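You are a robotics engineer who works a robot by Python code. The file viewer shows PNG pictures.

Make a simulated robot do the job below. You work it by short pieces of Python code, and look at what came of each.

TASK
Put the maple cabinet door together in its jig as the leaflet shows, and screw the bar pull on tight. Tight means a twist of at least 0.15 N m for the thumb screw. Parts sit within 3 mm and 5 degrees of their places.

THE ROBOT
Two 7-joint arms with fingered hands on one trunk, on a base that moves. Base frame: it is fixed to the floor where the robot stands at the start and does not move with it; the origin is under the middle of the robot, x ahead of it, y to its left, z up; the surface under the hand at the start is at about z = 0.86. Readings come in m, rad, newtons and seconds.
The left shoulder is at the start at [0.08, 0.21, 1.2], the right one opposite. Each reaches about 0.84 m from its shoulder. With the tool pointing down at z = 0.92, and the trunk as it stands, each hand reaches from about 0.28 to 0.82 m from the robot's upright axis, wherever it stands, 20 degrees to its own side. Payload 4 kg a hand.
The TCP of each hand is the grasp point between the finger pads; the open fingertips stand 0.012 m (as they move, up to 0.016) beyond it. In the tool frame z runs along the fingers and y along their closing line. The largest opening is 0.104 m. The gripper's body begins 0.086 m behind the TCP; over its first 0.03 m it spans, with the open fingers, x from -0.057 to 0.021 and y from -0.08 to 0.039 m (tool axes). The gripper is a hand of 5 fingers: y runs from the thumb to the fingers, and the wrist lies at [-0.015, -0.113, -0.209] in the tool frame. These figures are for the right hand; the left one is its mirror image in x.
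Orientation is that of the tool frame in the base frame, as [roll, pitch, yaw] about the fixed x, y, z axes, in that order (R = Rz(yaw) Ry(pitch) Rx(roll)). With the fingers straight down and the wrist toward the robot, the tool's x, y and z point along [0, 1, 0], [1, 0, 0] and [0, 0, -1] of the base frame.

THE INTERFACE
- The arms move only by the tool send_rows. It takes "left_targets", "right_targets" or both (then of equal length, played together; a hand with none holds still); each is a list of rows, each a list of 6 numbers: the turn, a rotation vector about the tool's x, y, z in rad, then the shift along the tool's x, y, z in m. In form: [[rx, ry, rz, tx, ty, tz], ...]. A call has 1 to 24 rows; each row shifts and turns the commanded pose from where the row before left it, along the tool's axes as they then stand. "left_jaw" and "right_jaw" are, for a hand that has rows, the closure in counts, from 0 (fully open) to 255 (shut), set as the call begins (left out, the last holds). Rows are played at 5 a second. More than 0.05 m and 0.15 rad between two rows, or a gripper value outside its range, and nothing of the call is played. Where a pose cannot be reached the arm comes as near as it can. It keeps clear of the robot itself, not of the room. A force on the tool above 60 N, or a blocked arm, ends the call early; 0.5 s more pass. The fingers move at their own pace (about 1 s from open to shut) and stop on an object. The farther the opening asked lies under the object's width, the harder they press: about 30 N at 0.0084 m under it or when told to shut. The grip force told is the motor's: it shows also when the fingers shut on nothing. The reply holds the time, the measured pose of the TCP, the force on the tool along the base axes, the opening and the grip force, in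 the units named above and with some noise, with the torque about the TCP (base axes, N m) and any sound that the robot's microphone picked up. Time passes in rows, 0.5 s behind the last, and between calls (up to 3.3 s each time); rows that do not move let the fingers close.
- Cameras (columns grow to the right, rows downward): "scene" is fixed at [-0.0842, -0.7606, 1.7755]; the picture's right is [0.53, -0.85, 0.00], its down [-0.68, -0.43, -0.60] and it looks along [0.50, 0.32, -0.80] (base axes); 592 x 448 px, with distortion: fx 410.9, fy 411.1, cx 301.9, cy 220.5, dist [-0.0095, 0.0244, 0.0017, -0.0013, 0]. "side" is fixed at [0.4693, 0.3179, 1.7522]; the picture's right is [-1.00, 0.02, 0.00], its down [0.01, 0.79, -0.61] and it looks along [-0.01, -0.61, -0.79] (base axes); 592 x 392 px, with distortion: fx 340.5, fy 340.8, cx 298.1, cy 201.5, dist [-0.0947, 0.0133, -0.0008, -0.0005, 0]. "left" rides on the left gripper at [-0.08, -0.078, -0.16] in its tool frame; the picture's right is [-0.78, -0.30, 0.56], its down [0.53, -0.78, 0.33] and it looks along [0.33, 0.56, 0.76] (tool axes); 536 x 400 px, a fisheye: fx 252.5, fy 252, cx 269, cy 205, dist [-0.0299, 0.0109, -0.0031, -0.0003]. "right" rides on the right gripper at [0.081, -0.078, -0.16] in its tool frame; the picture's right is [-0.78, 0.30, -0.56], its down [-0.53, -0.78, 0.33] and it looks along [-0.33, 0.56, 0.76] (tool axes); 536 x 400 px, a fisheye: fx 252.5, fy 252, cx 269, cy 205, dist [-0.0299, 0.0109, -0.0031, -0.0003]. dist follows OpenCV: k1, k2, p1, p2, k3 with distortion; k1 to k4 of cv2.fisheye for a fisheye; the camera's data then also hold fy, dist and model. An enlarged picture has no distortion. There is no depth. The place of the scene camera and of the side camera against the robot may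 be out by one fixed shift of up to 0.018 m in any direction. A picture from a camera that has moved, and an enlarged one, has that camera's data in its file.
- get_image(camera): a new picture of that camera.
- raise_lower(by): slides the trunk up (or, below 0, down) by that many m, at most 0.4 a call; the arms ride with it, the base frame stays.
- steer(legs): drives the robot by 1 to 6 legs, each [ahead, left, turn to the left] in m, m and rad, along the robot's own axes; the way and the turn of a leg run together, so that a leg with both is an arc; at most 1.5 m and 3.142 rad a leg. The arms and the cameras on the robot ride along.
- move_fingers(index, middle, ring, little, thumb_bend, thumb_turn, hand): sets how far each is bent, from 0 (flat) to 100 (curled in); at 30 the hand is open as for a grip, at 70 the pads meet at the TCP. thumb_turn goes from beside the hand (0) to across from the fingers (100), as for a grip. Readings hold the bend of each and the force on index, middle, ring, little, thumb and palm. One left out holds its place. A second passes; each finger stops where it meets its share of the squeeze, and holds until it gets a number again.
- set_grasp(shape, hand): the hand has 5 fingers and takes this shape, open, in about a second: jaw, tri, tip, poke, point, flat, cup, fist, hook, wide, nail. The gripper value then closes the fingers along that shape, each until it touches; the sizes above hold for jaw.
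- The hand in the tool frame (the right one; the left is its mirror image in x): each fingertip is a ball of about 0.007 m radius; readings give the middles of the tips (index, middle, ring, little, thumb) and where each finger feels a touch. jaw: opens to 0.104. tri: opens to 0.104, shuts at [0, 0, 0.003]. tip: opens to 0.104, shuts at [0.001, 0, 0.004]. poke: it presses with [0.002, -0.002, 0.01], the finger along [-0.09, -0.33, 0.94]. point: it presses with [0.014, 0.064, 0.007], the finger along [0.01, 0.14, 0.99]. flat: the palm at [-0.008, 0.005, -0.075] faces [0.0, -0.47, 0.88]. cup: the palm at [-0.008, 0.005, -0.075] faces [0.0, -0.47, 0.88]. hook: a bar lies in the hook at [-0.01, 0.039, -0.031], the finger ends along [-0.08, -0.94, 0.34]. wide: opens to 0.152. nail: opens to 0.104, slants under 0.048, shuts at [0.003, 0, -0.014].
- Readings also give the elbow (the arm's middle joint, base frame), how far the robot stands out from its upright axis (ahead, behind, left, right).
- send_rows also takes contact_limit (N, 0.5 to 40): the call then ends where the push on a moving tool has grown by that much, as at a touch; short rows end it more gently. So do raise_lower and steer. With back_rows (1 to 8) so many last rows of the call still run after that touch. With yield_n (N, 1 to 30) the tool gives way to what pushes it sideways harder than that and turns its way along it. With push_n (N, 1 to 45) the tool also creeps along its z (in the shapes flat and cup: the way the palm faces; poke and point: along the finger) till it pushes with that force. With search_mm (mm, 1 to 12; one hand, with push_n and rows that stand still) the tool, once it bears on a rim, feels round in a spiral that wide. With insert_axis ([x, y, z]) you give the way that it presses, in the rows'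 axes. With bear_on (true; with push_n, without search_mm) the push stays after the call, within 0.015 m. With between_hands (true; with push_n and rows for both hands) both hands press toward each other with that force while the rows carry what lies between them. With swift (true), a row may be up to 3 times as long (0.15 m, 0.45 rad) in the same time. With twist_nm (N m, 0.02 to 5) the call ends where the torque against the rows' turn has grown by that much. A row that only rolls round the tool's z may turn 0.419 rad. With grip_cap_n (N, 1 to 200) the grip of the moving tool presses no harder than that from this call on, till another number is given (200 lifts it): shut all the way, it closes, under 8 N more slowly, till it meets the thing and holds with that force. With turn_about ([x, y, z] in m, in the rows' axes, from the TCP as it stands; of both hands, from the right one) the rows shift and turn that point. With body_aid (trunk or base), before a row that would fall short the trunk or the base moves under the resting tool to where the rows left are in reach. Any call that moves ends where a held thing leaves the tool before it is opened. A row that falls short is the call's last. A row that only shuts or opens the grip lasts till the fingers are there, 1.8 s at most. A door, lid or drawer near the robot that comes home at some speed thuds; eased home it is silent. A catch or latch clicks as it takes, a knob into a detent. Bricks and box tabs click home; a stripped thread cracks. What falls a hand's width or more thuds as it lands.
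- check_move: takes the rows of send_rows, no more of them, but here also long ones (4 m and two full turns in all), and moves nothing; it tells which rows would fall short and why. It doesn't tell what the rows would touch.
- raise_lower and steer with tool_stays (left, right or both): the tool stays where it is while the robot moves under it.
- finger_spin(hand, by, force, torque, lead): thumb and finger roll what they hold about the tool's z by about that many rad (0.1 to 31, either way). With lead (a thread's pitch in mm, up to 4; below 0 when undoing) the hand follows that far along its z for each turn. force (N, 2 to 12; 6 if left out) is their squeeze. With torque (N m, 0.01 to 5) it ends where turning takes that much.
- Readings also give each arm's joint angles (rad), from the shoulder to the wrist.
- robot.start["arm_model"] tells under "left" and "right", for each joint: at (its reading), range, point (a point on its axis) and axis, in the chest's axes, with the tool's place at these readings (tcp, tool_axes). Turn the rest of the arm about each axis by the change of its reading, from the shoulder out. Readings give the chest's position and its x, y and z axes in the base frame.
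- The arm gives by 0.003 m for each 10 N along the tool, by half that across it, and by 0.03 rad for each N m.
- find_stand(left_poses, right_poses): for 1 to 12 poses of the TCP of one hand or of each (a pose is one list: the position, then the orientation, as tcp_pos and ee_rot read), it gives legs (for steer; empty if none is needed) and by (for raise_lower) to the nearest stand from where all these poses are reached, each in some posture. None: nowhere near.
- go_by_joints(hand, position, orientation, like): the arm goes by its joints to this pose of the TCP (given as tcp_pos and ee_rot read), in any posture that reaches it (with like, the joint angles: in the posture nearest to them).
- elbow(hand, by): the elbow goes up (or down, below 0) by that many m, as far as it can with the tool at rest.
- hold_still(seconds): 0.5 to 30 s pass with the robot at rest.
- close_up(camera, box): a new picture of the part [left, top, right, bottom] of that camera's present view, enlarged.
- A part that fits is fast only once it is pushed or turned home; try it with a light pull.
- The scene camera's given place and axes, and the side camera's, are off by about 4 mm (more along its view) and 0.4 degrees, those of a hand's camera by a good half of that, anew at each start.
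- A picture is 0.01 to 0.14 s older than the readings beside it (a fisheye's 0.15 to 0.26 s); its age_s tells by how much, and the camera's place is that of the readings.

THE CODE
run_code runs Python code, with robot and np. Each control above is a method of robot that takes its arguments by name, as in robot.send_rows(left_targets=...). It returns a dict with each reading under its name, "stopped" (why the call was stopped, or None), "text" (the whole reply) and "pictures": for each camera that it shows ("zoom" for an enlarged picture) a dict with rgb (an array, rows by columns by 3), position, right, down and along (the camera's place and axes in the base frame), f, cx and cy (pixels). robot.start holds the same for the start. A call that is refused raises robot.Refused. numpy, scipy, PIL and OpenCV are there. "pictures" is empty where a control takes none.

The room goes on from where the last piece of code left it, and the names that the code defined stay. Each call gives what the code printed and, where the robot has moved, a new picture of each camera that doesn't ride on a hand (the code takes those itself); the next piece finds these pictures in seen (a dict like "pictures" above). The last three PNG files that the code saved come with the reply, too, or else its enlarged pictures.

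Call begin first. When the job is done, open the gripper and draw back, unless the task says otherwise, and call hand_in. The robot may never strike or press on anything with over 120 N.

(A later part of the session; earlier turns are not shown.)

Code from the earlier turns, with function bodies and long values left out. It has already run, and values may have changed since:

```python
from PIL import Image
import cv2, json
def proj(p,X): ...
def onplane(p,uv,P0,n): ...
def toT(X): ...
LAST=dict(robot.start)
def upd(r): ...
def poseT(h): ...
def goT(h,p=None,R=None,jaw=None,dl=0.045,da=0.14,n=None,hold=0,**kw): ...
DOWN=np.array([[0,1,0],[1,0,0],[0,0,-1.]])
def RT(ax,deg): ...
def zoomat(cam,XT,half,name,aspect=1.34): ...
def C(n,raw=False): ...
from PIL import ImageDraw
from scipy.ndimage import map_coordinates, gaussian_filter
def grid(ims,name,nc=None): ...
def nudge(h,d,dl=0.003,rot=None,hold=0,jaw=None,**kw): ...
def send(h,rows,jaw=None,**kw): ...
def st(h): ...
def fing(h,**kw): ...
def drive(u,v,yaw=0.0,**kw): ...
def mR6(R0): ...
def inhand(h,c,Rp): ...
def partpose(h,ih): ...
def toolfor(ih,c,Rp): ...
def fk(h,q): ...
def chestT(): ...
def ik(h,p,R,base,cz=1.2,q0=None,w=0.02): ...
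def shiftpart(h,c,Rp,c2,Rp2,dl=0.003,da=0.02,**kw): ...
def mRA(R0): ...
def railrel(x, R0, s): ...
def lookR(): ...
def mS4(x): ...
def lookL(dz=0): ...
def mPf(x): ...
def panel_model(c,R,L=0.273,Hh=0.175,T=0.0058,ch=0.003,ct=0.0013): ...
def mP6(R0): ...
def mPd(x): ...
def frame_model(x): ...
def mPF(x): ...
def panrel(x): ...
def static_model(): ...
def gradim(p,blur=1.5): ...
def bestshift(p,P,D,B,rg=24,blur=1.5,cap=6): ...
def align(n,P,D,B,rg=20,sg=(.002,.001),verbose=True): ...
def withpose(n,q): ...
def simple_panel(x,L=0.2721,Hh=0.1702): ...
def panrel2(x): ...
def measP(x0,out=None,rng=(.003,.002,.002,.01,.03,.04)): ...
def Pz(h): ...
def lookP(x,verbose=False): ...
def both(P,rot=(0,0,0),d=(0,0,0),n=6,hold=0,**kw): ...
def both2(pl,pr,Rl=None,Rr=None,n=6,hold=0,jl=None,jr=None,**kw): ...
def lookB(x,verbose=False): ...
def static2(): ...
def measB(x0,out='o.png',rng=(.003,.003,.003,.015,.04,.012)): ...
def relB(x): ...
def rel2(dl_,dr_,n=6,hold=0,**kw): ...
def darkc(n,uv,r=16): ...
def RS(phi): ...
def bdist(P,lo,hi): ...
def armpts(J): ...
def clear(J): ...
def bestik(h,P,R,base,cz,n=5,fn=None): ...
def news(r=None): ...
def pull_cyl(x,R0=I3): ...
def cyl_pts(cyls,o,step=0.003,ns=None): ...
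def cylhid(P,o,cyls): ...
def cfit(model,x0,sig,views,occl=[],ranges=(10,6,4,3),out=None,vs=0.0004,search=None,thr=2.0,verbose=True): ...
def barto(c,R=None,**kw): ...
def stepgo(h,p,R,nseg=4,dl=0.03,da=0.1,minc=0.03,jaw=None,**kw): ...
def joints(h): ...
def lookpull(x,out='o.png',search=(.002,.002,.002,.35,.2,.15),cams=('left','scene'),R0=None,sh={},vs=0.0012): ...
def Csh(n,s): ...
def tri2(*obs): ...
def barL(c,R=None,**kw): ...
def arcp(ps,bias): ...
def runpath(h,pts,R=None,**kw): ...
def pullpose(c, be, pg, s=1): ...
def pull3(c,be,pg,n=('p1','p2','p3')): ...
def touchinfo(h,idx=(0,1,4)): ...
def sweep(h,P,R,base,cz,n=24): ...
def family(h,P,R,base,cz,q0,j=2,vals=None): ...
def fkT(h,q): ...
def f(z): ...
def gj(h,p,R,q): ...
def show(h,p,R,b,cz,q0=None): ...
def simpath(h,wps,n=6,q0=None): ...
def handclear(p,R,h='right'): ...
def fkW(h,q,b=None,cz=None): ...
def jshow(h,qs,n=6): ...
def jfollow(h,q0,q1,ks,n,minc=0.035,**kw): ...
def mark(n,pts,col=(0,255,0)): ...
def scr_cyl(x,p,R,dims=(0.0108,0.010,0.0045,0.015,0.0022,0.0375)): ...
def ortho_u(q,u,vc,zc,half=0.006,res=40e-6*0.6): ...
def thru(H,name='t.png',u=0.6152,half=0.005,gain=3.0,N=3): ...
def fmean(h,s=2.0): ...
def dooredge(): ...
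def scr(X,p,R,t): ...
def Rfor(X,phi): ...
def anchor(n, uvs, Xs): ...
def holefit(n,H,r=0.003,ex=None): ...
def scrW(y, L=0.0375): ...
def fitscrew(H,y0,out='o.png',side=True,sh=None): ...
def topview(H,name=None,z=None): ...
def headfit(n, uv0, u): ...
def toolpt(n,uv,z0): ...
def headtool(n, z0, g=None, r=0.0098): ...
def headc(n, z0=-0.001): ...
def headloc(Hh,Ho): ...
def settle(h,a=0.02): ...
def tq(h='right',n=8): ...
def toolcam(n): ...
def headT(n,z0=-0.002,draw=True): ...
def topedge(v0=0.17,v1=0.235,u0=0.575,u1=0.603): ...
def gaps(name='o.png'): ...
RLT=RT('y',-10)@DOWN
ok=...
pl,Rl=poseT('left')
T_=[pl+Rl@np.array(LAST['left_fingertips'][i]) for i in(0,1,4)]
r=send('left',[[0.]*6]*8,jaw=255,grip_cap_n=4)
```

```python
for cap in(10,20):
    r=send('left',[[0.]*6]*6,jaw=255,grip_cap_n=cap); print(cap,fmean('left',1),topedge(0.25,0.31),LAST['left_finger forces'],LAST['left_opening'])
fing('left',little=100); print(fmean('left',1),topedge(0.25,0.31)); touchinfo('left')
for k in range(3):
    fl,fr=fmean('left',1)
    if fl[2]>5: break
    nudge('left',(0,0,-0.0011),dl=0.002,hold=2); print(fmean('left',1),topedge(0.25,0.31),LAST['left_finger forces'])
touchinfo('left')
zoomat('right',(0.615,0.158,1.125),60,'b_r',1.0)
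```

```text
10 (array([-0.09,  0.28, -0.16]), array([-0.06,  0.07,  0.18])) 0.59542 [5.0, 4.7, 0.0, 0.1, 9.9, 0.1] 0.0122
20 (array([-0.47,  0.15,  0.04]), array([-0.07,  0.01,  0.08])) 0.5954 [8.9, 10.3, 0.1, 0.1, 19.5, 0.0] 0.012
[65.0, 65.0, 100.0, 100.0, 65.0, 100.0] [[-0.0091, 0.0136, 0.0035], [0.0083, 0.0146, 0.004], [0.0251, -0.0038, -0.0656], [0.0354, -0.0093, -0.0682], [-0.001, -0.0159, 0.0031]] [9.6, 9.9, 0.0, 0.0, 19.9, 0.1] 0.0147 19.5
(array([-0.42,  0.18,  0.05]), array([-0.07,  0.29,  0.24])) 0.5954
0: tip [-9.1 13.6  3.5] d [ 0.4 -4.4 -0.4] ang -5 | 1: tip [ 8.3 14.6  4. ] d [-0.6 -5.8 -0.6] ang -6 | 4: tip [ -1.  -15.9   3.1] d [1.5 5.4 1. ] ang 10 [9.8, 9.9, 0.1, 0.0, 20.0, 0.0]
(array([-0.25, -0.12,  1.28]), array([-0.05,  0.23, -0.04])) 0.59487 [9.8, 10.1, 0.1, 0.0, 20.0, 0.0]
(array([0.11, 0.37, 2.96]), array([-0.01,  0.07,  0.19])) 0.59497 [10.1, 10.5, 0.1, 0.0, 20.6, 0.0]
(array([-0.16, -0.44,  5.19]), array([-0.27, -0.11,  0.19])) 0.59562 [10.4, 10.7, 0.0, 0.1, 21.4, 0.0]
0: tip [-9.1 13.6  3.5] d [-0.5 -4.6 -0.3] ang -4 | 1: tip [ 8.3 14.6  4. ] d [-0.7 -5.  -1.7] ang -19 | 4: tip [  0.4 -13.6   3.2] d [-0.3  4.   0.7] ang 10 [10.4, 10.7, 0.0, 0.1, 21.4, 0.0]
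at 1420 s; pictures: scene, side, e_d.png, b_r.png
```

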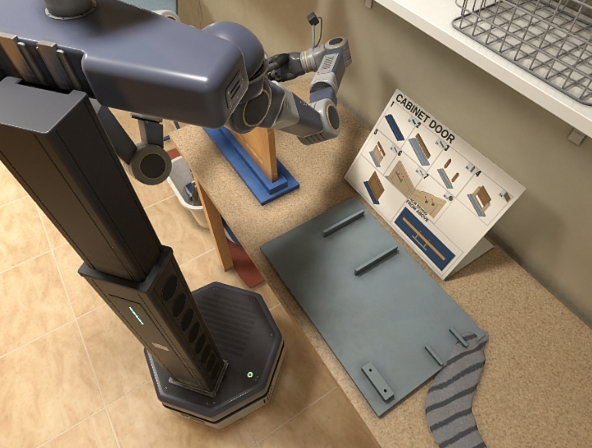

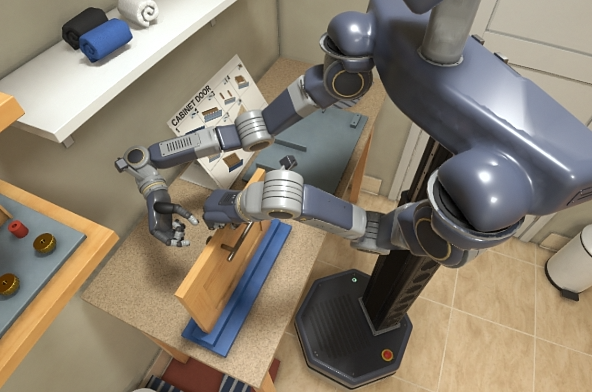

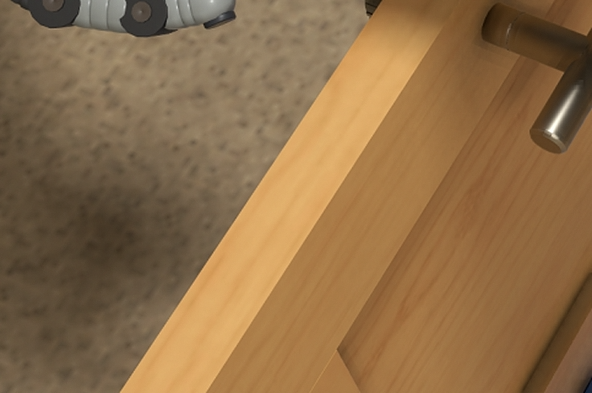

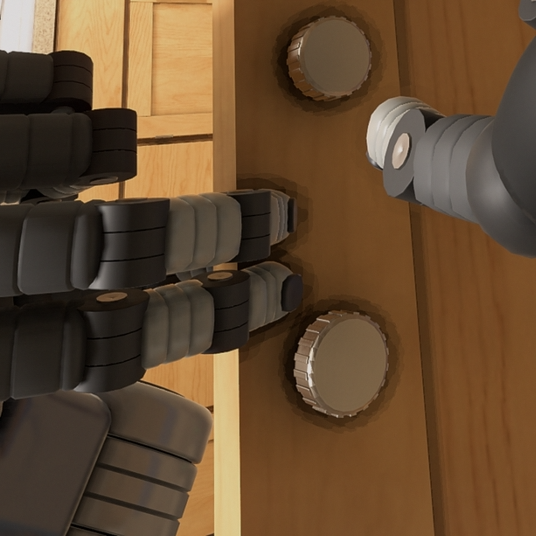

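```python
def circfit(q,z0,c0,r=0.0110,half=0.017,th=np.r_[np.arange(0,360,4)]):
    res=5e-5; n=int(2*half/res); gg=(np.arange(n)-n/2+.5)*res; XX,YY=np.meshgrid(c0[0]+gg,c0[1]-gg)
    uv=proj(q,np.c_[XX.ravel(),YY.ravel(),np.full(XX.size,z0)]).reshape(n,n,2).astype(np.float32)
    im=cv2.remap(np.asarray(q['rgb']),uv[...,0],uv[...,1],cv2.INTER_CUBIC).astype(np.float32); g=cv2.GaussianBlur(im,(0,0),4)
    sat=(g[...,0]-g[...,2])/(g[...,0]+1); e=np.array(q['position'])[:2]-c0[:2]; a0=np.arctan2(e[1],e[0]); th=a0+np.radians(np.arange(95,266,3)); rr=r/res
    def sc(x_,y_):
        o=map_coordinates(sat,[y_-(rr+10)*np.sin(th),x_+(rr+10)*np.cos(th)],order=1); i=map_coordinates(sat,[y_-(rr-14)*np.sin(th),x_+(rr-14)*np.cos(th)],order=1); return (o-i).sum()
    s,x0,y0=max((sc(x_,y_),x_,y_) for x_ in range(n//2-80,n//2+80,2) for y_ in range(n//2-80,n//2+80,2))
    I=Image.fromarray(im.clip(0,255).astype(np.uint8)); d=ImageDraw.Draw(I); d.ellipse([x0-rr,y0-rr,x0+rr,y0+rr],outline=(0,255,0))
    return np.array([c0[0]+(x0-n/2+.5)*res,c0[1]-(y0-n/2+.5)*res,z0]),I
def twoheads(n,uvL,uvR,z0):
    q=toolcam(n); o=np.array(q['position']); P=[];Is=[]
    for uv in(uvL,uvR):
        c0=onplane(q,uv,np.array([0,0,z0]),np.array([0,0,1.])); c,I=circfit(q,z0,c0); P.append(c); Is.append(I)
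    k=0.0761/np.linalg.norm(P[0]-P[1]); P=[o+(c-o)*k for c in P]; grid(Is,'o.png'); print('scale',round(k,4),'L',P[0],'R',P[1]); return P
PLh,PRh=twoheads('b_r',(336,55),(347,364),0.05)
p,R=poseT('right'); print(p+R@PLh,p+R@PRh)
```

```text
scale 1.0052 L [0.0027 0.001  0.0511] R [-0.0326 -0.0664  0.0511]
[0.6295 0.198  1.1171] [0.6294 0.1219 1.1179]
at 1420 s; pictures: o.png
```

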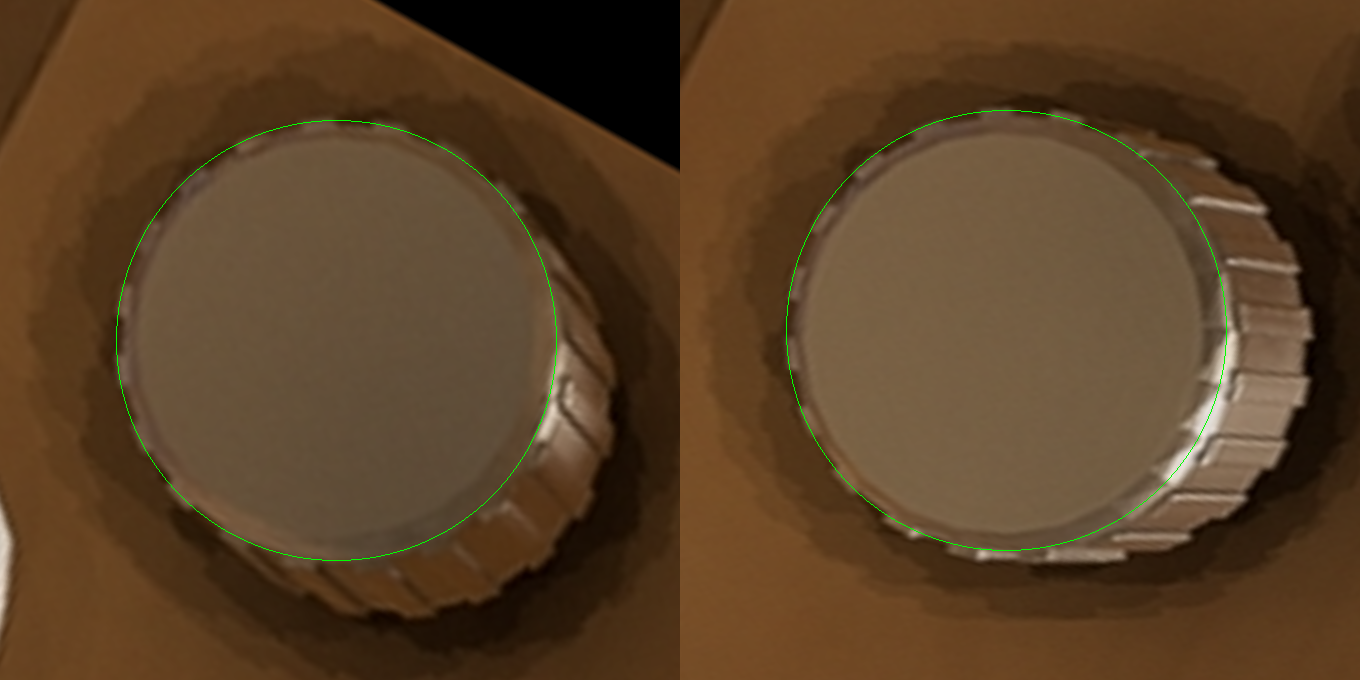

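```python
def tmove(h,d,step=0.004,hold=3,**kw):
    d=np.array(d,float); n=max(1,int(np.ceil(np.linalg.norm(d)/step))); return send(h,[[0,0,0]+[float(a) for a in d/n]]*n+[[0.]*6]*hold,**kw)
r=tmove('right',(0.0027,0.0017,0.0388),jaw=186,contact_limit=2.5); upd(robot.hold_still(seconds=1)); st('right'); print(LAST['right_fingertips'],clear(joints('right')))
p,R=poseT('right'); zoomat('right',p+R@[0,-0.008,0.01],42,'b_r',1.0); c,I=circfit(toolcam('b_r'),0.0123,np.array([0,-0.0007,0.0123])); print(c)
zoomat('side',(0.63,0.185,1.125),18,'b_d',1.0); grid([I,Image.open('b_r.png'),Image.open('b_d.png')],'o.png')
```

```text
R [0.6418 0.2002 1.1158] y [-0.001  0.881 -0.474] z [-1.    -0.001 -0.001] F [-0.5 -0.3 -0.3] M [-0.02 -0.03 -0.01] op 0.0276 g 0.0 [0.1, 0.0, 0.1, 0.1, 0.1, 0.0] 
[[-0.0003, 0.0205, 0.0034], [-0.0097, -0.0041, -0.0469], [-0.0247, -0.007, -0.055], [-0.0359, -0.0089, -0.0617], [0.0003, -0.0217, 0.0033]] (np.float64(0.035235649794692514), 'door')
[-0.0005 -0.0027  0.0123]
at 1425 s; pictures: scene, side, b_r.png, b_d.png
```

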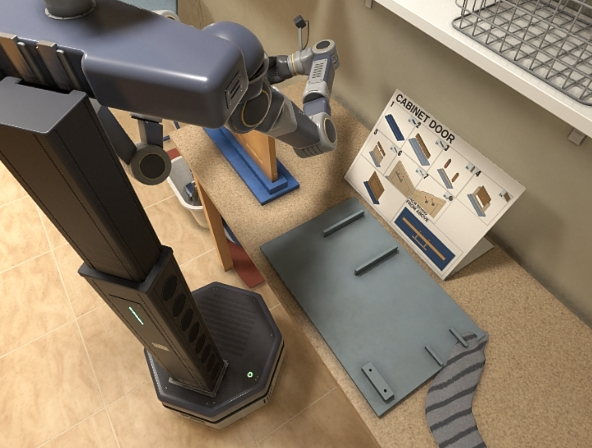

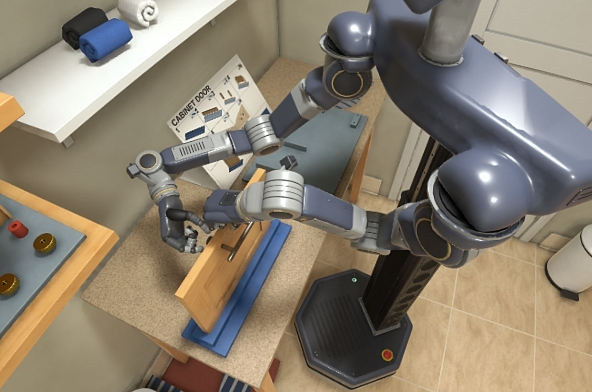

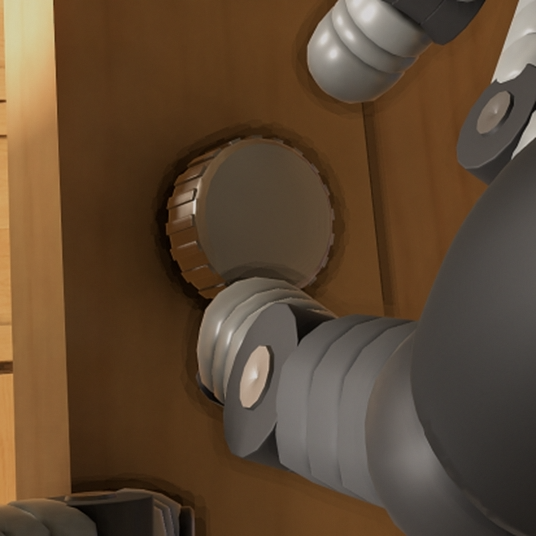

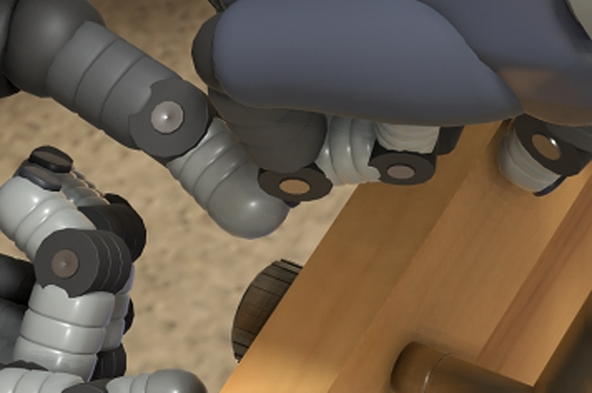

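```python
r=tmove('right',(-0.0004,-0.0018,0.002),hold=1,contact_limit=2.5)
if not r['stopped']: r=tmove('right',(0,0,0.0105),step=0.002,contact_limit=2.5)
print(fmean('right',1),topedge(0.25,0.31)); st('right'); print(clear(joints('right')))
p,R=poseT('right'); zoomat('right',p+R@[0,-0.008,0.0],42,'b_r',1.0); c,I=circfit(toolcam('b_r'),-0.0002,np.array([0,-0.0007,0.0])); print(c)
zoomat('side',(0.63,0.185,1.125),18,'b_d',1.0); I.save('o.png')
```

```text
(array([-0.08, -0.35,  5.3 ]), array([0.02, 0.21, 0.05])) 0.59505
R [0.6287 0.1992 1.1171] y [-0.002  0.882 -0.471] z [-1.    -0.004 -0.003] F [-0.6  1.6 -1.1] M [0.03 0.   0.  ] op 0.0276 g 0.1 [0.1, 0.1, 0.0, 0.1, 0.1, 0.0] 
(np.float64(0.03291201632521766), 'door')
[-0.0006 -0.0006 -0.0002]
at 1428 s; pictures: scene, side, b_r.png, b_d.png, o.png
```

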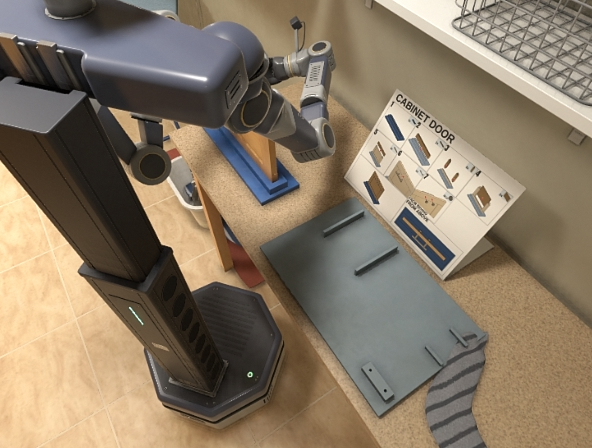

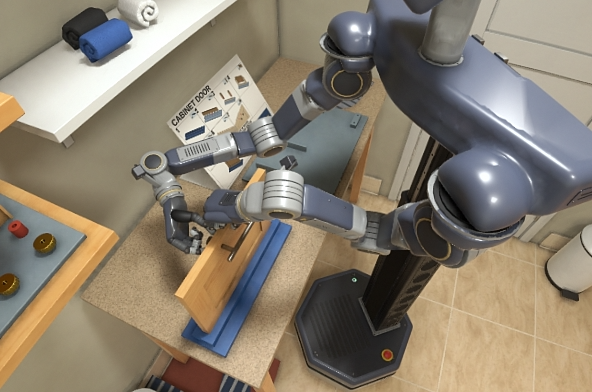

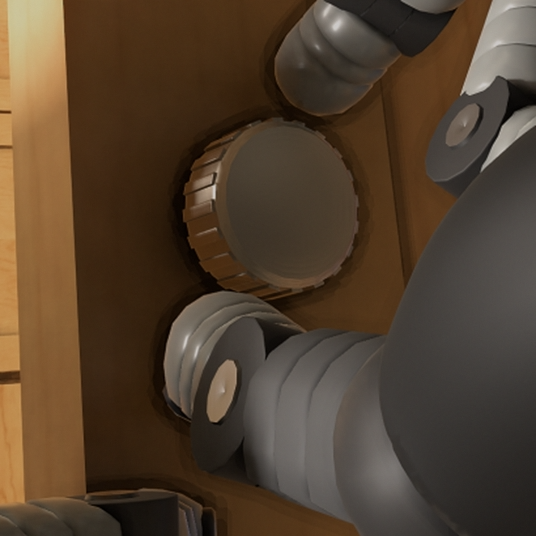

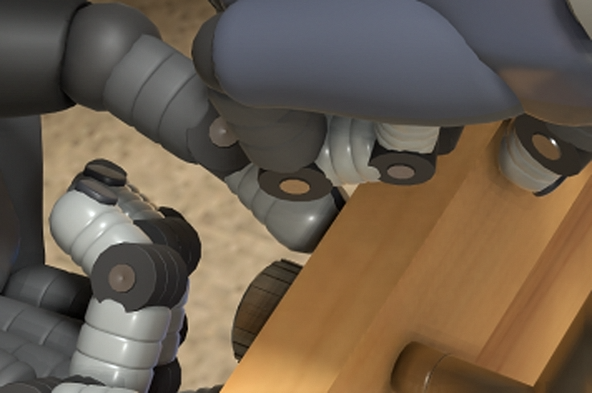

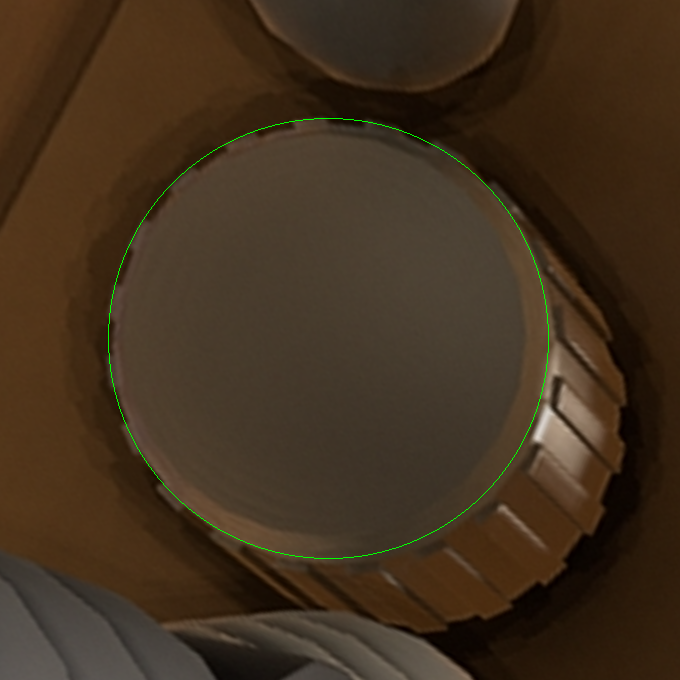

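```python
for cap in(6,12,20):
    r=send('right',[[0.]*6]*7,jaw=255,grip_cap_n=cap); print(cap,fmean('right',1),topedge(0.25,0.31),LAST['right_finger forces'],LAST['right_opening']); touchinfo('right',(0,4))
fing('right',little=100); M0,F0=tq(n=6); touchinfo('right',(0,4))
p,R=poseT('right'); zoomat('right',p+R@[0,-0.008,0.0],42,'b_r',1.0)
```

```text
6 (array([ 0.04, -0.07,  5.39]), array([-0.18, -0.1 , -0.54])) 0.59522 [5.6, 0.1, 0.0, 0.0, 5.7, 0.0] 0.0177
0: tip [-0.1 15.3  4.3] d [ 0.5 -5.1 -0.2] ang -2 | 4: tip [  0.5 -16.6   2.5] d [-0.7  4.3  0.7] ang 9 [5.6, 0.1, 0.0, 0.0, 5.7, 0.0]
12 (array([-0.09, -0.25,  5.47]), array([-0.19, -0.1 , -0.11])) 0.59505 [11.3, 0.0, 0.0, 0.0, 11.1, 0.1] 0.0151
0: tip [ 0.2 13.5  3.5] d [-0.2 -3.6  1. ] ang 16 | 4: tip [  0.5 -16.6   2.5] d [0.4 4.6 0.3] ang 4 [11.3, 0.0, 0.0, 0.0, 11.1, 0.1]
20 (array([-0.07, -0.06,  5.65]), array([-0.1 , -0.07, -0.08])) 0.59505 [19.5, 0.0, 0.1, 0.0, 19.4, 0.1] 0.0136
0: tip [ 0.2 13.5  3.5] d [-0.4 -3.4  0.1] ang 2 | 4: tip [ -1.  -16.1   2. ] d [1.  4.3 0.8] ang 11 [19.5, 0.0, 0.1, 0.0, 19.4, 0.1]
[64.0, 100.0, 100.0, 100.0, 64.0, 100.0] [[0.0002, 0.0135, 0.0035], [-0.0083, -0.0024, -0.0578], [-0.0244, -0.003, -0.0646], [-0.036, -0.0086, -0.0674], [-0.001, -0.0161, 0.002]] [19.4, 0.0, 0.0, 0.0, 19.4, 0.1] 0.0153 19.4
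M [ 0.006 -0.008 -0.002] +- [0.007 0.007 0.016] F [-0.11 -0.09  0.16] Fleft [-0.04 -0.18  5.38] [19.3, 0.0, 0.0, 0.0, 19.3, 0.1]
0: tip [ 0.2 13.5  3.5] d [-0.9 -3.1  0.7] ang 13 | 4: tip [ -1.  -16.1   2. ] d [0.5 4.4 0.3] ang 4 [19.3, 0.0, 0.0, 0.0, 19.3, 0.1]
at 1440 s; pictures: scene, side, e_d.png, b_r.png
```

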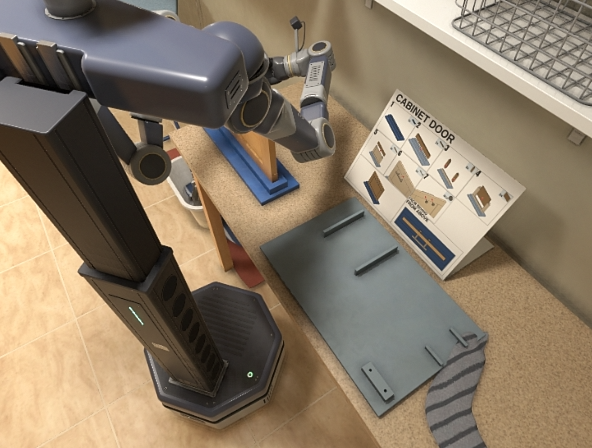

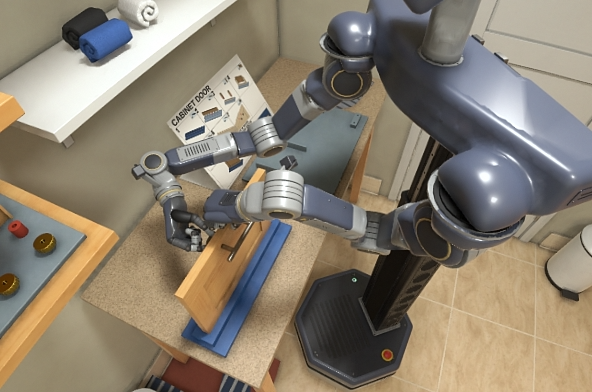

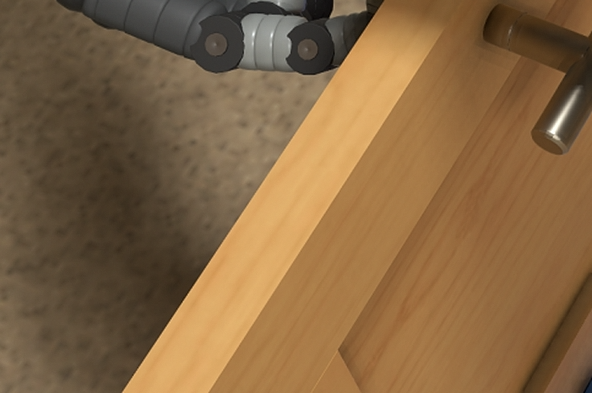

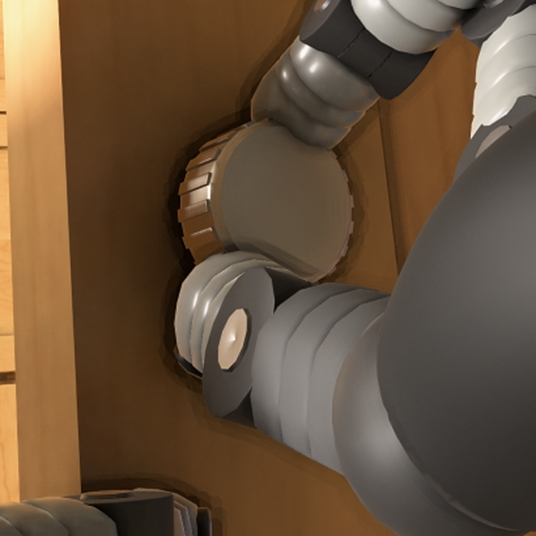

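```python
def twist(a,n=1): return send('right',[[0,0,a/n,0,0,0]]*n+[[0.]*6]*2)
tot=0
for k in range(5):
    r=twist(0.05,2); tot+=0.05; print('%.2f'%tot,end=' '); M_,F_=tq(n=4)
    if r['stopped'] or M_[0]>0.2 or np.linalg.norm(F_)>5: break
touchinfo('right',(0,4)); print(topedge(0.25,0.31),clear(joints('right')))
p,R=poseT('right'); zoomat('right',p+R@[0,-0.008,0.0],42,'b_r',1.0)
```

```text
0.05 M [ 0.072 -0.014 -0.02 ] +- [0.01  0.016 0.004] F [0.17 1.05 0.47] Fleft [-0.1  -0.56  5.4 ] [20.2, 0.0, 0.0, 0.1, 19.6, 0.1]
0.10 M [0.068 0.02  0.   ] +- [0.006 0.008 0.005] F [0.08 1.72 1.99] Fleft [-0.01 -0.65  5.33] [20.9, 0.1, 0.0, 0.0, 20.0, 0.0]
0.15 M [0.085 0.03  0.01 ] +- [0.004 0.007 0.007] F [0.41 1.77 2.98] Fleft [-0.18 -0.95  5.24] [21.1, 0.0, 0.0, 0.0, 20.5, 0.0]
0.20 M [0.071 0.038 0.002] +- [0.005 0.011 0.002] F [0.55 2.95 2.56] Fleft [-0.31 -1.16  5.07] [21.7, 0.1, 0.0, 0.1, 19.7, 0.0]
0.25 M [0.115 0.019 0.005] +- [0.006 0.006 0.008] F [0.14 3.74 2.41] Fleft [-0.04 -1.54  5.25] [22.2, 0.0, 0.0, 0.0, 19.5, 0.1]
0: tip [ 1.3 13.9  4.1] d [-2.8 -3.6 -0.1] ang -2 | 4: tip [ -3.4 -16.2   3.2] d [1.  3.9 0.7] ang 10 [22.2, 0.0, 0.0, 0.0, 19.5, 0.1]
0.59515 (np.float64(0.03601869223944826), 'door')
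at 1455 s; pictures: scene, side, e_d.png, b_r.png
```

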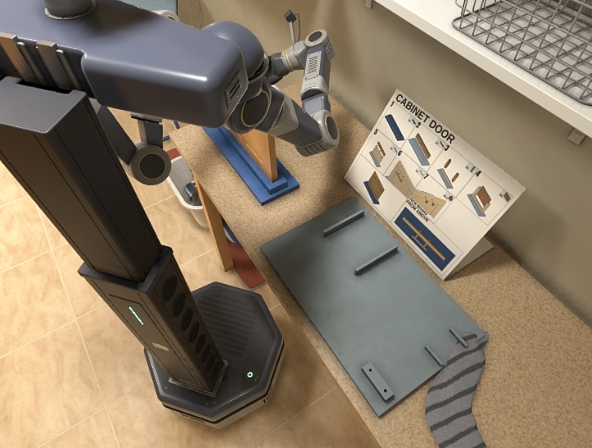

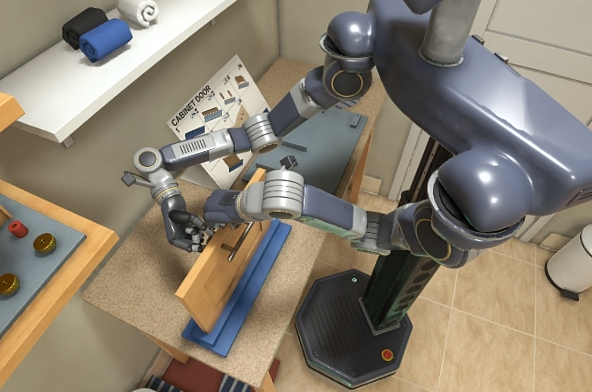

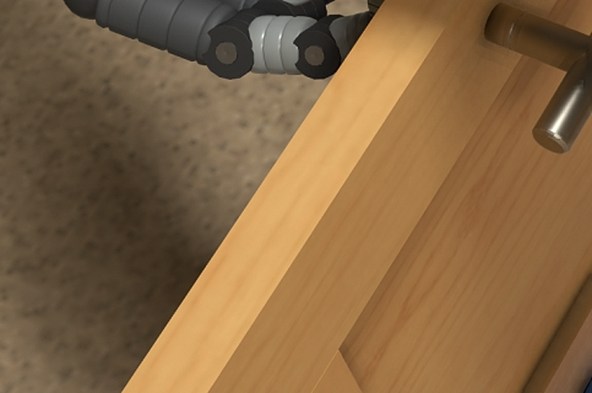

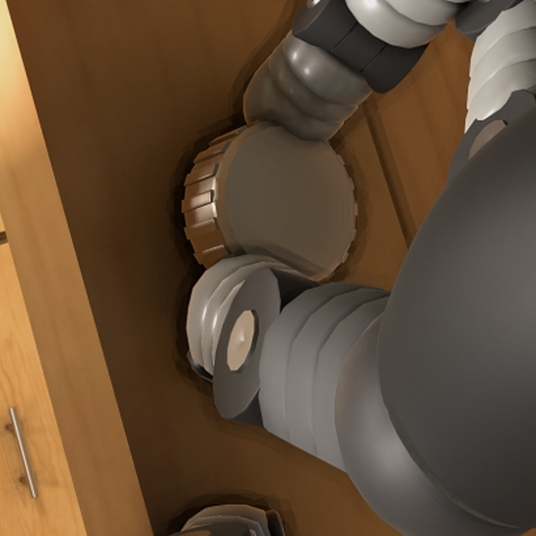

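```python
def knurl(show=None,z0=-0.0002):
    p,R=poseT('right'); zoomat('right',p+R@[0,0,0.003],24,'k_r',1.0); q=toolcam('k_r')
    th=np.radians(np.arange(-100,20,0.25)); zs_=np.arange(0.002,0.0075,0.0002)
    # centre from the far rim where no finger covers it
    res=5e-5; n=680; gg=(np.arange(n)-n/2+.5)*res; XX,YY=np.meshgrid(gg,-gg)
    uv=proj(q,np.c_[XX.ravel(),YY.ravel(),np.full(XX.size,z0)]).reshape(n,n,2).astype(np.float32)
    im=cv2.remap(np.asarray(q['rgb']),uv[...,0],uv[...,1],cv2.INTER_CUBIC)
    phi=np.arctan2(-R[2,1],R[1,1])
    M2=cv2.getRotationMatrix2D((n/2,n/2),np.degrees(phi),1.0); im2=cv2.warpAffine(im,M2,(n,n)); im2=np.clip(im2*1.6,0,255).astype(np.uint8)
    return Image.fromarray(im2),phi
def relieve(F_,k=0.0003,mx=0.0015):
    d=np.clip(np.array([0,F_[1],F_[2]])*k,-mx,mx); return poseT('right')[1].T@d
ims=[knurl()[0]]
for k in range(3):
    d=relieve(F_); r=send('right',[[0,0,0.025]+[float(a) for a in d/2]]*2+[[0.]*6]*2); tot+=0.05; print('%.2f'%tot,end=' '); M_,F_=tq(n=5); touchinfo('right',(0,4))
    if k in(0,2): ims.append(knurl()[0])
    if r['stopped'] or M_[0]>0.2 or np.linalg.norm(F_)>6: break
print(topedge(0.25,0.31),clear(joints('right'))); grid(ims,'o.png')
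```

```text
0.30 M [ 0.081  0.024 -0.024] +- [0.004 0.01  0.008] F [0.13 2.59 2.6 ] Fleft [-0.2  -1.34  4.95] [22.0, 0.0, 0.0, 0.0, 20.1, 0.0]
0: tip [ 1.  11.7  3.7] d [-2.9 -1.1  0.2] ang 10 | 4: tip [ -3.6 -15.8   3.8] d [-0.4  3.4 -0.4] ang -7 [22.0, 0.0, 0.0, 0.0, 20.1, 0.0]
0.35 M [ 0.064 -0.006 -0.022] +- [0.01  0.01  0.005] F [-0.54  0.52  0.6 ] Fleft [ 0.26 -0.59  5.16] [20.8, 0.0, 0.0, 0.0, 20.1, 0.0]
0: tip [ 1.  11.7  3.7] d [-2.  -1.4  0.6] ang 23 | 4: tip [ -5.1 -16.1   2.7] d [0.5 4.3 0.1] ang 1 [20.8, 0.0, 0.0, 0.0, 20.1, 0.0]
0.40 M [ 0.089 -0.003 -0.03 ] +- [0.007 0.005 0.004] F [-0.26  1.42 -0.32] Fleft [ 0.14 -0.79  5.24] [21.8, 0.1, 0.0, 0.0, 19.4, 0.0]
0: tip [ 1.  11.7  3.7] d [-1.9 -2.3 -0.2] ang -5 | 4: tip [ -5.5 -15.5   3.2] d [ 0.   4.  -0.4] ang -6 [21.8, 0.1, 0.0, 0.0, 19.4, 0.0]
0.59535 (np.float64(0.03749644784684733), 'door')
at 1466 s; pictures: scene, side, k_r.png, e_d.png
```

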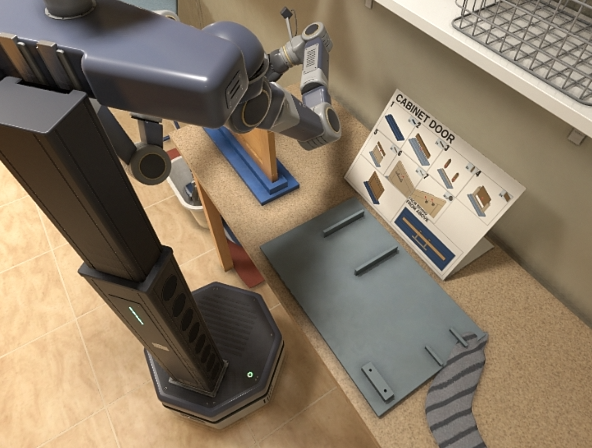

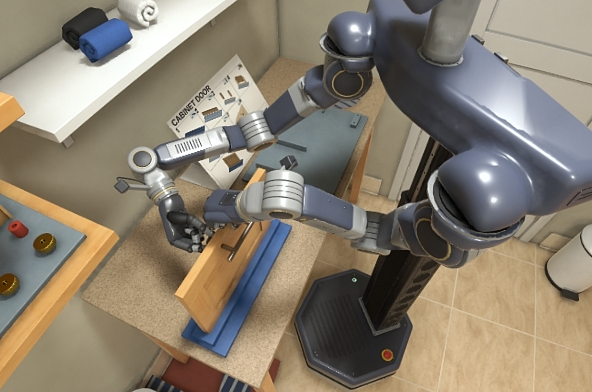

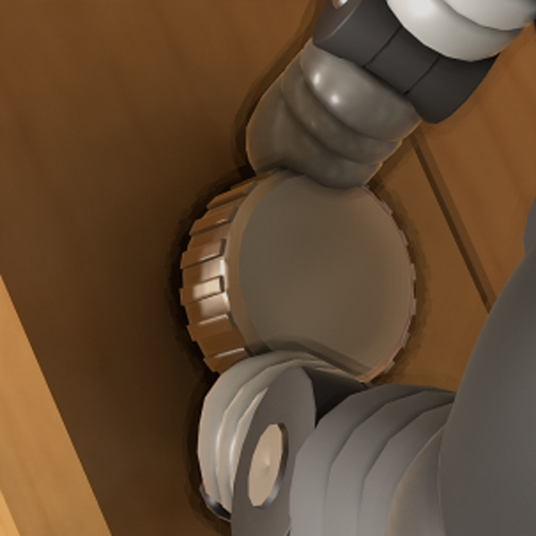

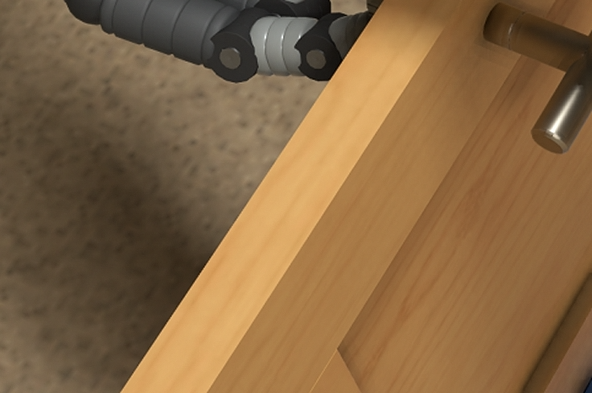

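```python
grid([i.resize((560,560)) for i in ims],'o.png')
print(LAST['right_bend'],LAST['right_fingertips'])
```

```text
[65.0, 100.0, 100.0, 100.0, 64.0, 100.0] [[0.001, 0.0117, 0.0037], [-0.0083, -0.0024, -0.0578], [-0.0244, -0.003, -0.0646], [-0.036, -0.0086, -0.0674], [-0.0055, -0.0155, 0.0032]]
at 1466 s; pictures: o.png
```

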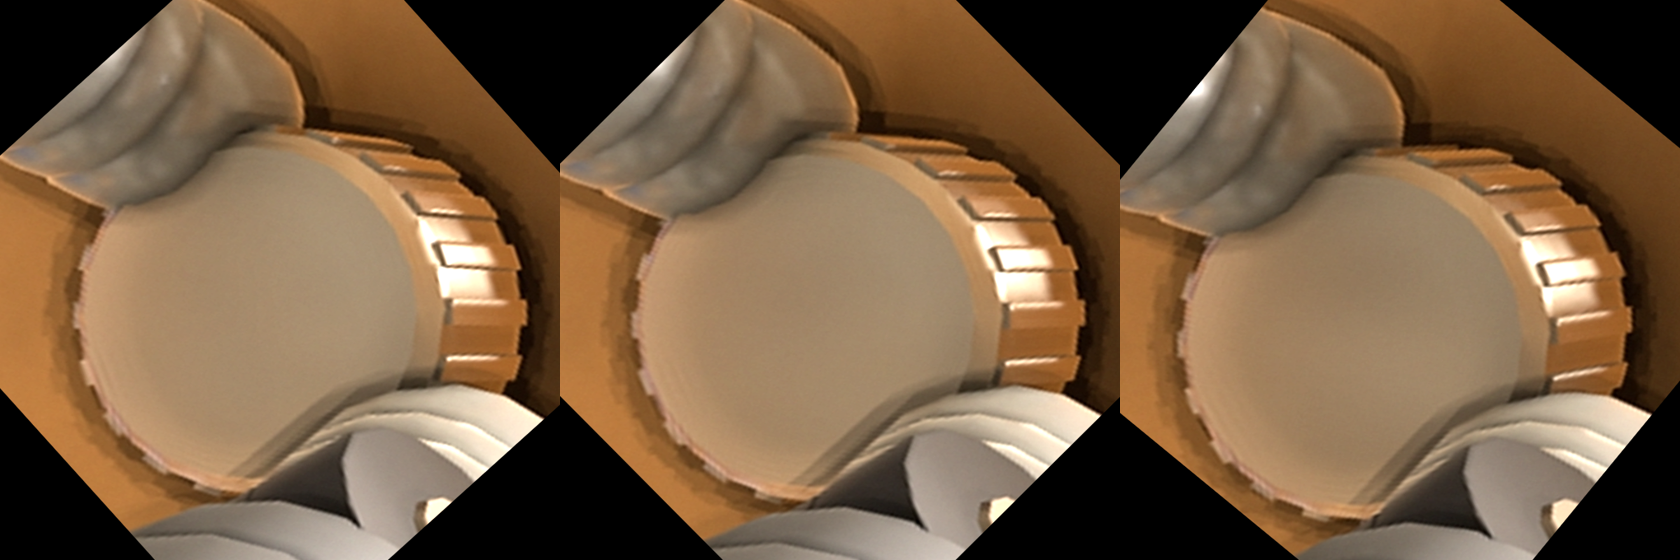

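```python
r=send('right',[[0,0,-0.05,0,0,0]]*2+[[0.]*6]); tq(n=2)
r=send('right',[[0.]*6]*5,jaw=186); print(fmean('right',1),LAST['right_finger forces'],LAST['right_fingertips'])
r=tmove('right',(0,0,-0.03),step=0.003,contact_limit=3); r=send('right',[[0,0,-0.05,0,0,0]]*6); st('right'); print(topedge(0.25,0.31))
for tt in(100,92,85,78):
    r=upd(robot.move_fingers(hand='right',thumb_turn=tt)); print(tt,LAST['right_bend'],LAST['right_fingertips'][0],LAST['right_fingertips'][4])
for tb in(62,66):
    r=upd(robot.move_fingers(hand='right',thumb_bend=tb,index=tb)); print(tb,LAST['right_bend'],LAST['right_fingertips'][0],LAST['right_fingertips'][4])
p,R=poseT('right'); zoomat('right',p+R@[0,-0.008,0.0],60,'b_r',1.0)
```

```text
M [0.041 0.019 0.025] +- [0.003 0.001 0.011] F [ 0.38 -0.37  0.44] Fleft [-0.24 -0.2   5.21] [20.5, 0.1, 0.1, 0.0, 20.1, 0.0]
(array([ 0.14, -0.52,  4.83]), array([0.05, 0.02, 0.02])) [0.0, 0.1, 0.0, 0.0, 0.1, 0.0] [[0.0005, 0.0202, 0.004], [-0.0087, -0.0038, -0.0482], [-0.0252, -0.0069, -0.0559], [-0.0369, -0.0082, -0.0619], [-0.0002, -0.0218, 0.0028]]
R [0.6571 0.2013 1.1185] y [-0.004  0.885 -0.466] z [-1.    -0.003  0.003] F [-0.1 -0.  -0.3] M [-0.01  0.02  0.01] op 0.0263 g 0.1 [0.0, 0.0, 0.0, 0.0, 0.0, 0.0] 
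0.59502
100 [58.0, 93.0, 95.0, 96.0, 60.0, 100.0] [0.0005, 0.0202, 0.004] [-0.0002, -0.0218, 0.0028]
92 [58.0, 93.0, 95.0, 96.0, 59.0, 95.0] [0.0005, 0.0202, 0.004] [0.0096, -0.0234, 0.0029]
85 [58.0, 93.0, 95.0, 96.0, 59.0, 89.0] [0.0005, 0.0202, 0.004] [0.0198, -0.0245, 0.0019]
78 [58.0, 93.0, 95.0, 96.0, 59.0, 82.0] [0.0005, 0.0202, 0.004] [0.0283, -0.0245, 0.001]
62 [62.0, 93.0, 95.0, 96.0, 61.0, 83.0] [0.0055, 0.0164, 0.0037] [0.0278, -0.0204, 0.0011]
66 [66.0, 93.0, 95.0, 96.0, 67.0, 83.0] [0.0061, 0.0114, 0.004] [0.0275, -0.0157, 0.0011]
at 1480 s; pictures: scene, side, e_d.png, b_r.png
```

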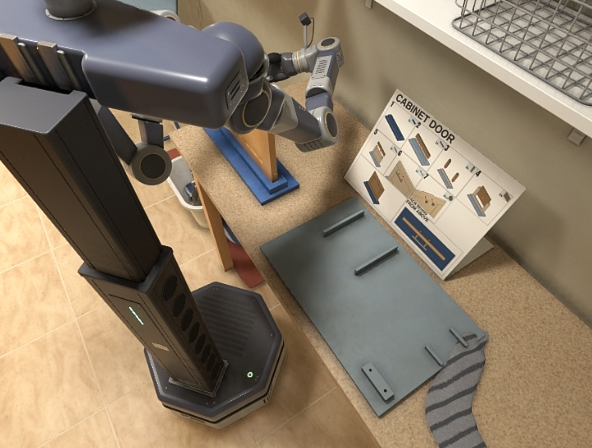

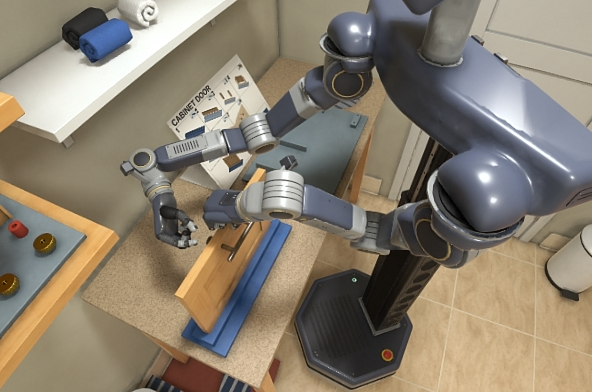

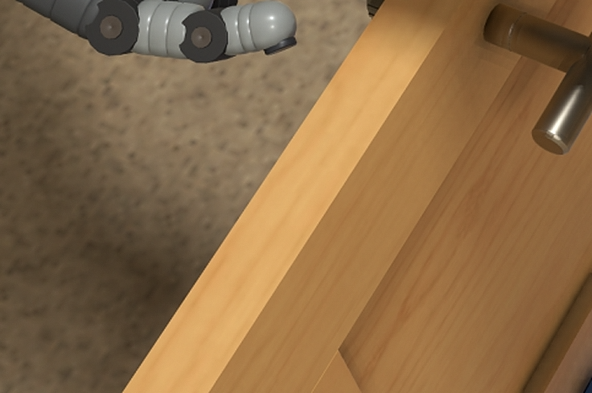

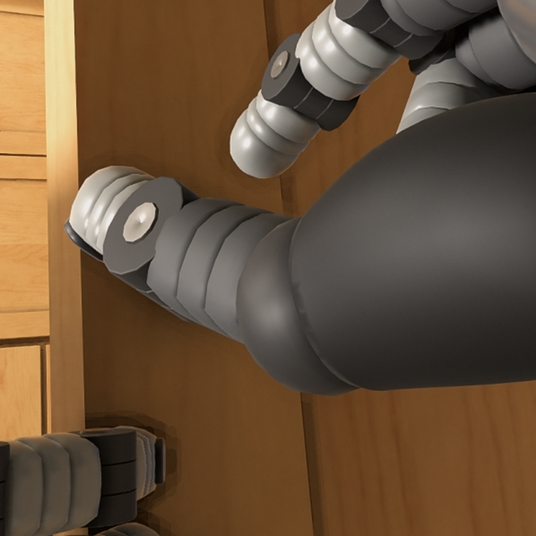

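```python
fing('right',thumb_turn=100,index=56,thumb_bend=57); upd(robot.hold_still(seconds=0.7))
p,R=poseT('right'); zoomat('right',p+R@[0,-0.03,0.03],62,'b_r',1.0)
c,I=circfit(toolcam('b_r'),0.0298,np.array([-0.001,-0.0007,0.0])); print(c); I.save('o.png')
fing('right',thumb_turn=88); upd(robot.hold_still(seconds=0.7)); print(LAST['right_fingertips'])
```

```text
[57.0, 93.0, 95.0, 96.0, 55.0, 100.0] [[0.0052, 0.0254, 0.0041], [-0.0079, -0.0035, -0.0468], [-0.0252, -0.0069, -0.0559], [-0.0369, -0.0082, -0.0619], [0.0002, -0.0258, 0.0028]] [0.0, 0.1, 0.0, 0.0, 0.1, 0.0] 0.0362 0.0
[-0.0044 -0.0008  0.0298]
[56.0, 93.0, 95.0, 96.0, 56.0, 92.0] [[0.0052, 0.0254, 0.0041], [-0.0079, -0.0035, -0.0468], [-0.0252, -0.0069, -0.0559], [-0.0369, -0.0082, -0.0619], [0.0158, -0.0279, 0.0031]] [0.0, 0.0, 0.1, 0.0, 0.1, 0.0] 0.0388 0.0
[[0.0052, 0.0254, 0.0041], [-0.0079, -0.0035, -0.0468], [-0.0252, -0.0069, -0.0559], [-0.0369, -0.0082, -0.0619], [0.0158, -0.0279, 0.0031]]
at 1483 s; pictures: scene, side, b_r.png, o.png
```

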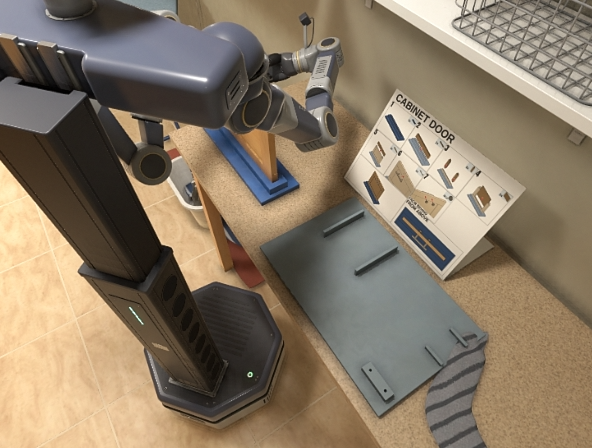

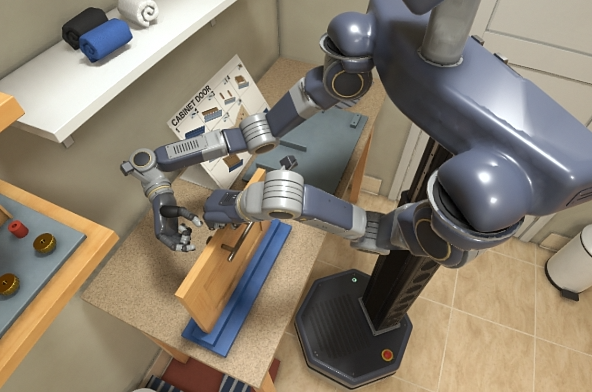

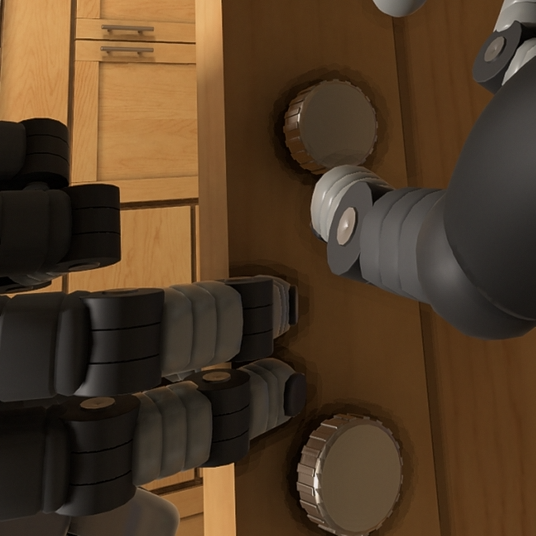

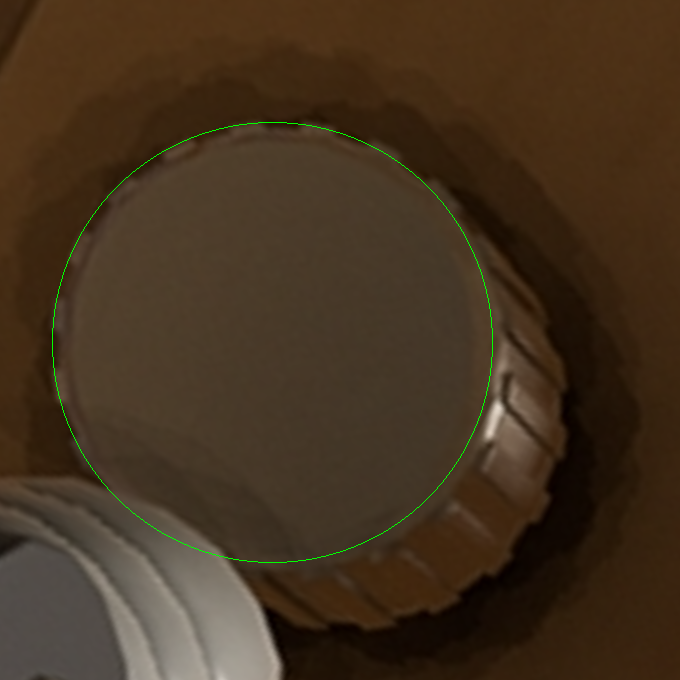

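```python
PLh,PRh=twoheads('b_r',(340,125),(360,476),0.0298)
HC=np.array([0.0106,-0.0014,-0.001]); d=PLh-HC; print(d)
r=tmove('right',(d[0],d[1],d[2]-0.014),hold=1,contact_limit=2.5)
if not r['stopped']: r=tmove('right',(0,0,0.014),step=0.002,contact_limit=2.5,grip_cap_n=8)
print(fmean('right',1),topedge(0.25,0.31)); st('right'); print(clear(joints('right')))
p,R=poseT('right'); zoomat('right',p+R@[0.01,-0.004,0.0],42,'b_r',1.0); c,I=circfit(toolcam('b_r'),-0.001,HC); print(c); I.save('o.png')
```

```text
scale 0.9955 L [-0.004  -0.0011  0.0289] R [-0.0389 -0.0688  0.0289]
[-0.0146  0.0003  0.0299]
(array([-0.12, -0.15,  4.96]), array([ 0.14,  0.06, -0.22])) 0.59505
R [0.6273 0.1931 1.1053] y [-0.005  0.884 -0.468] z [-1.    -0.004  0.003] F [-0.9 -0.1 -0.4] M [-0.03  0.01 -0.04] op 0.0388 g 0.1 [0.0, 0.1, 0.0, 0.1, 0.0, 0.0] 
(np.float64(0.03260560954278667), 'door')
[ 0.0108 -0.001  -0.001 ]
at 1488 s; pictures: scene, side, e_d.png, b_r.png, o.png
```

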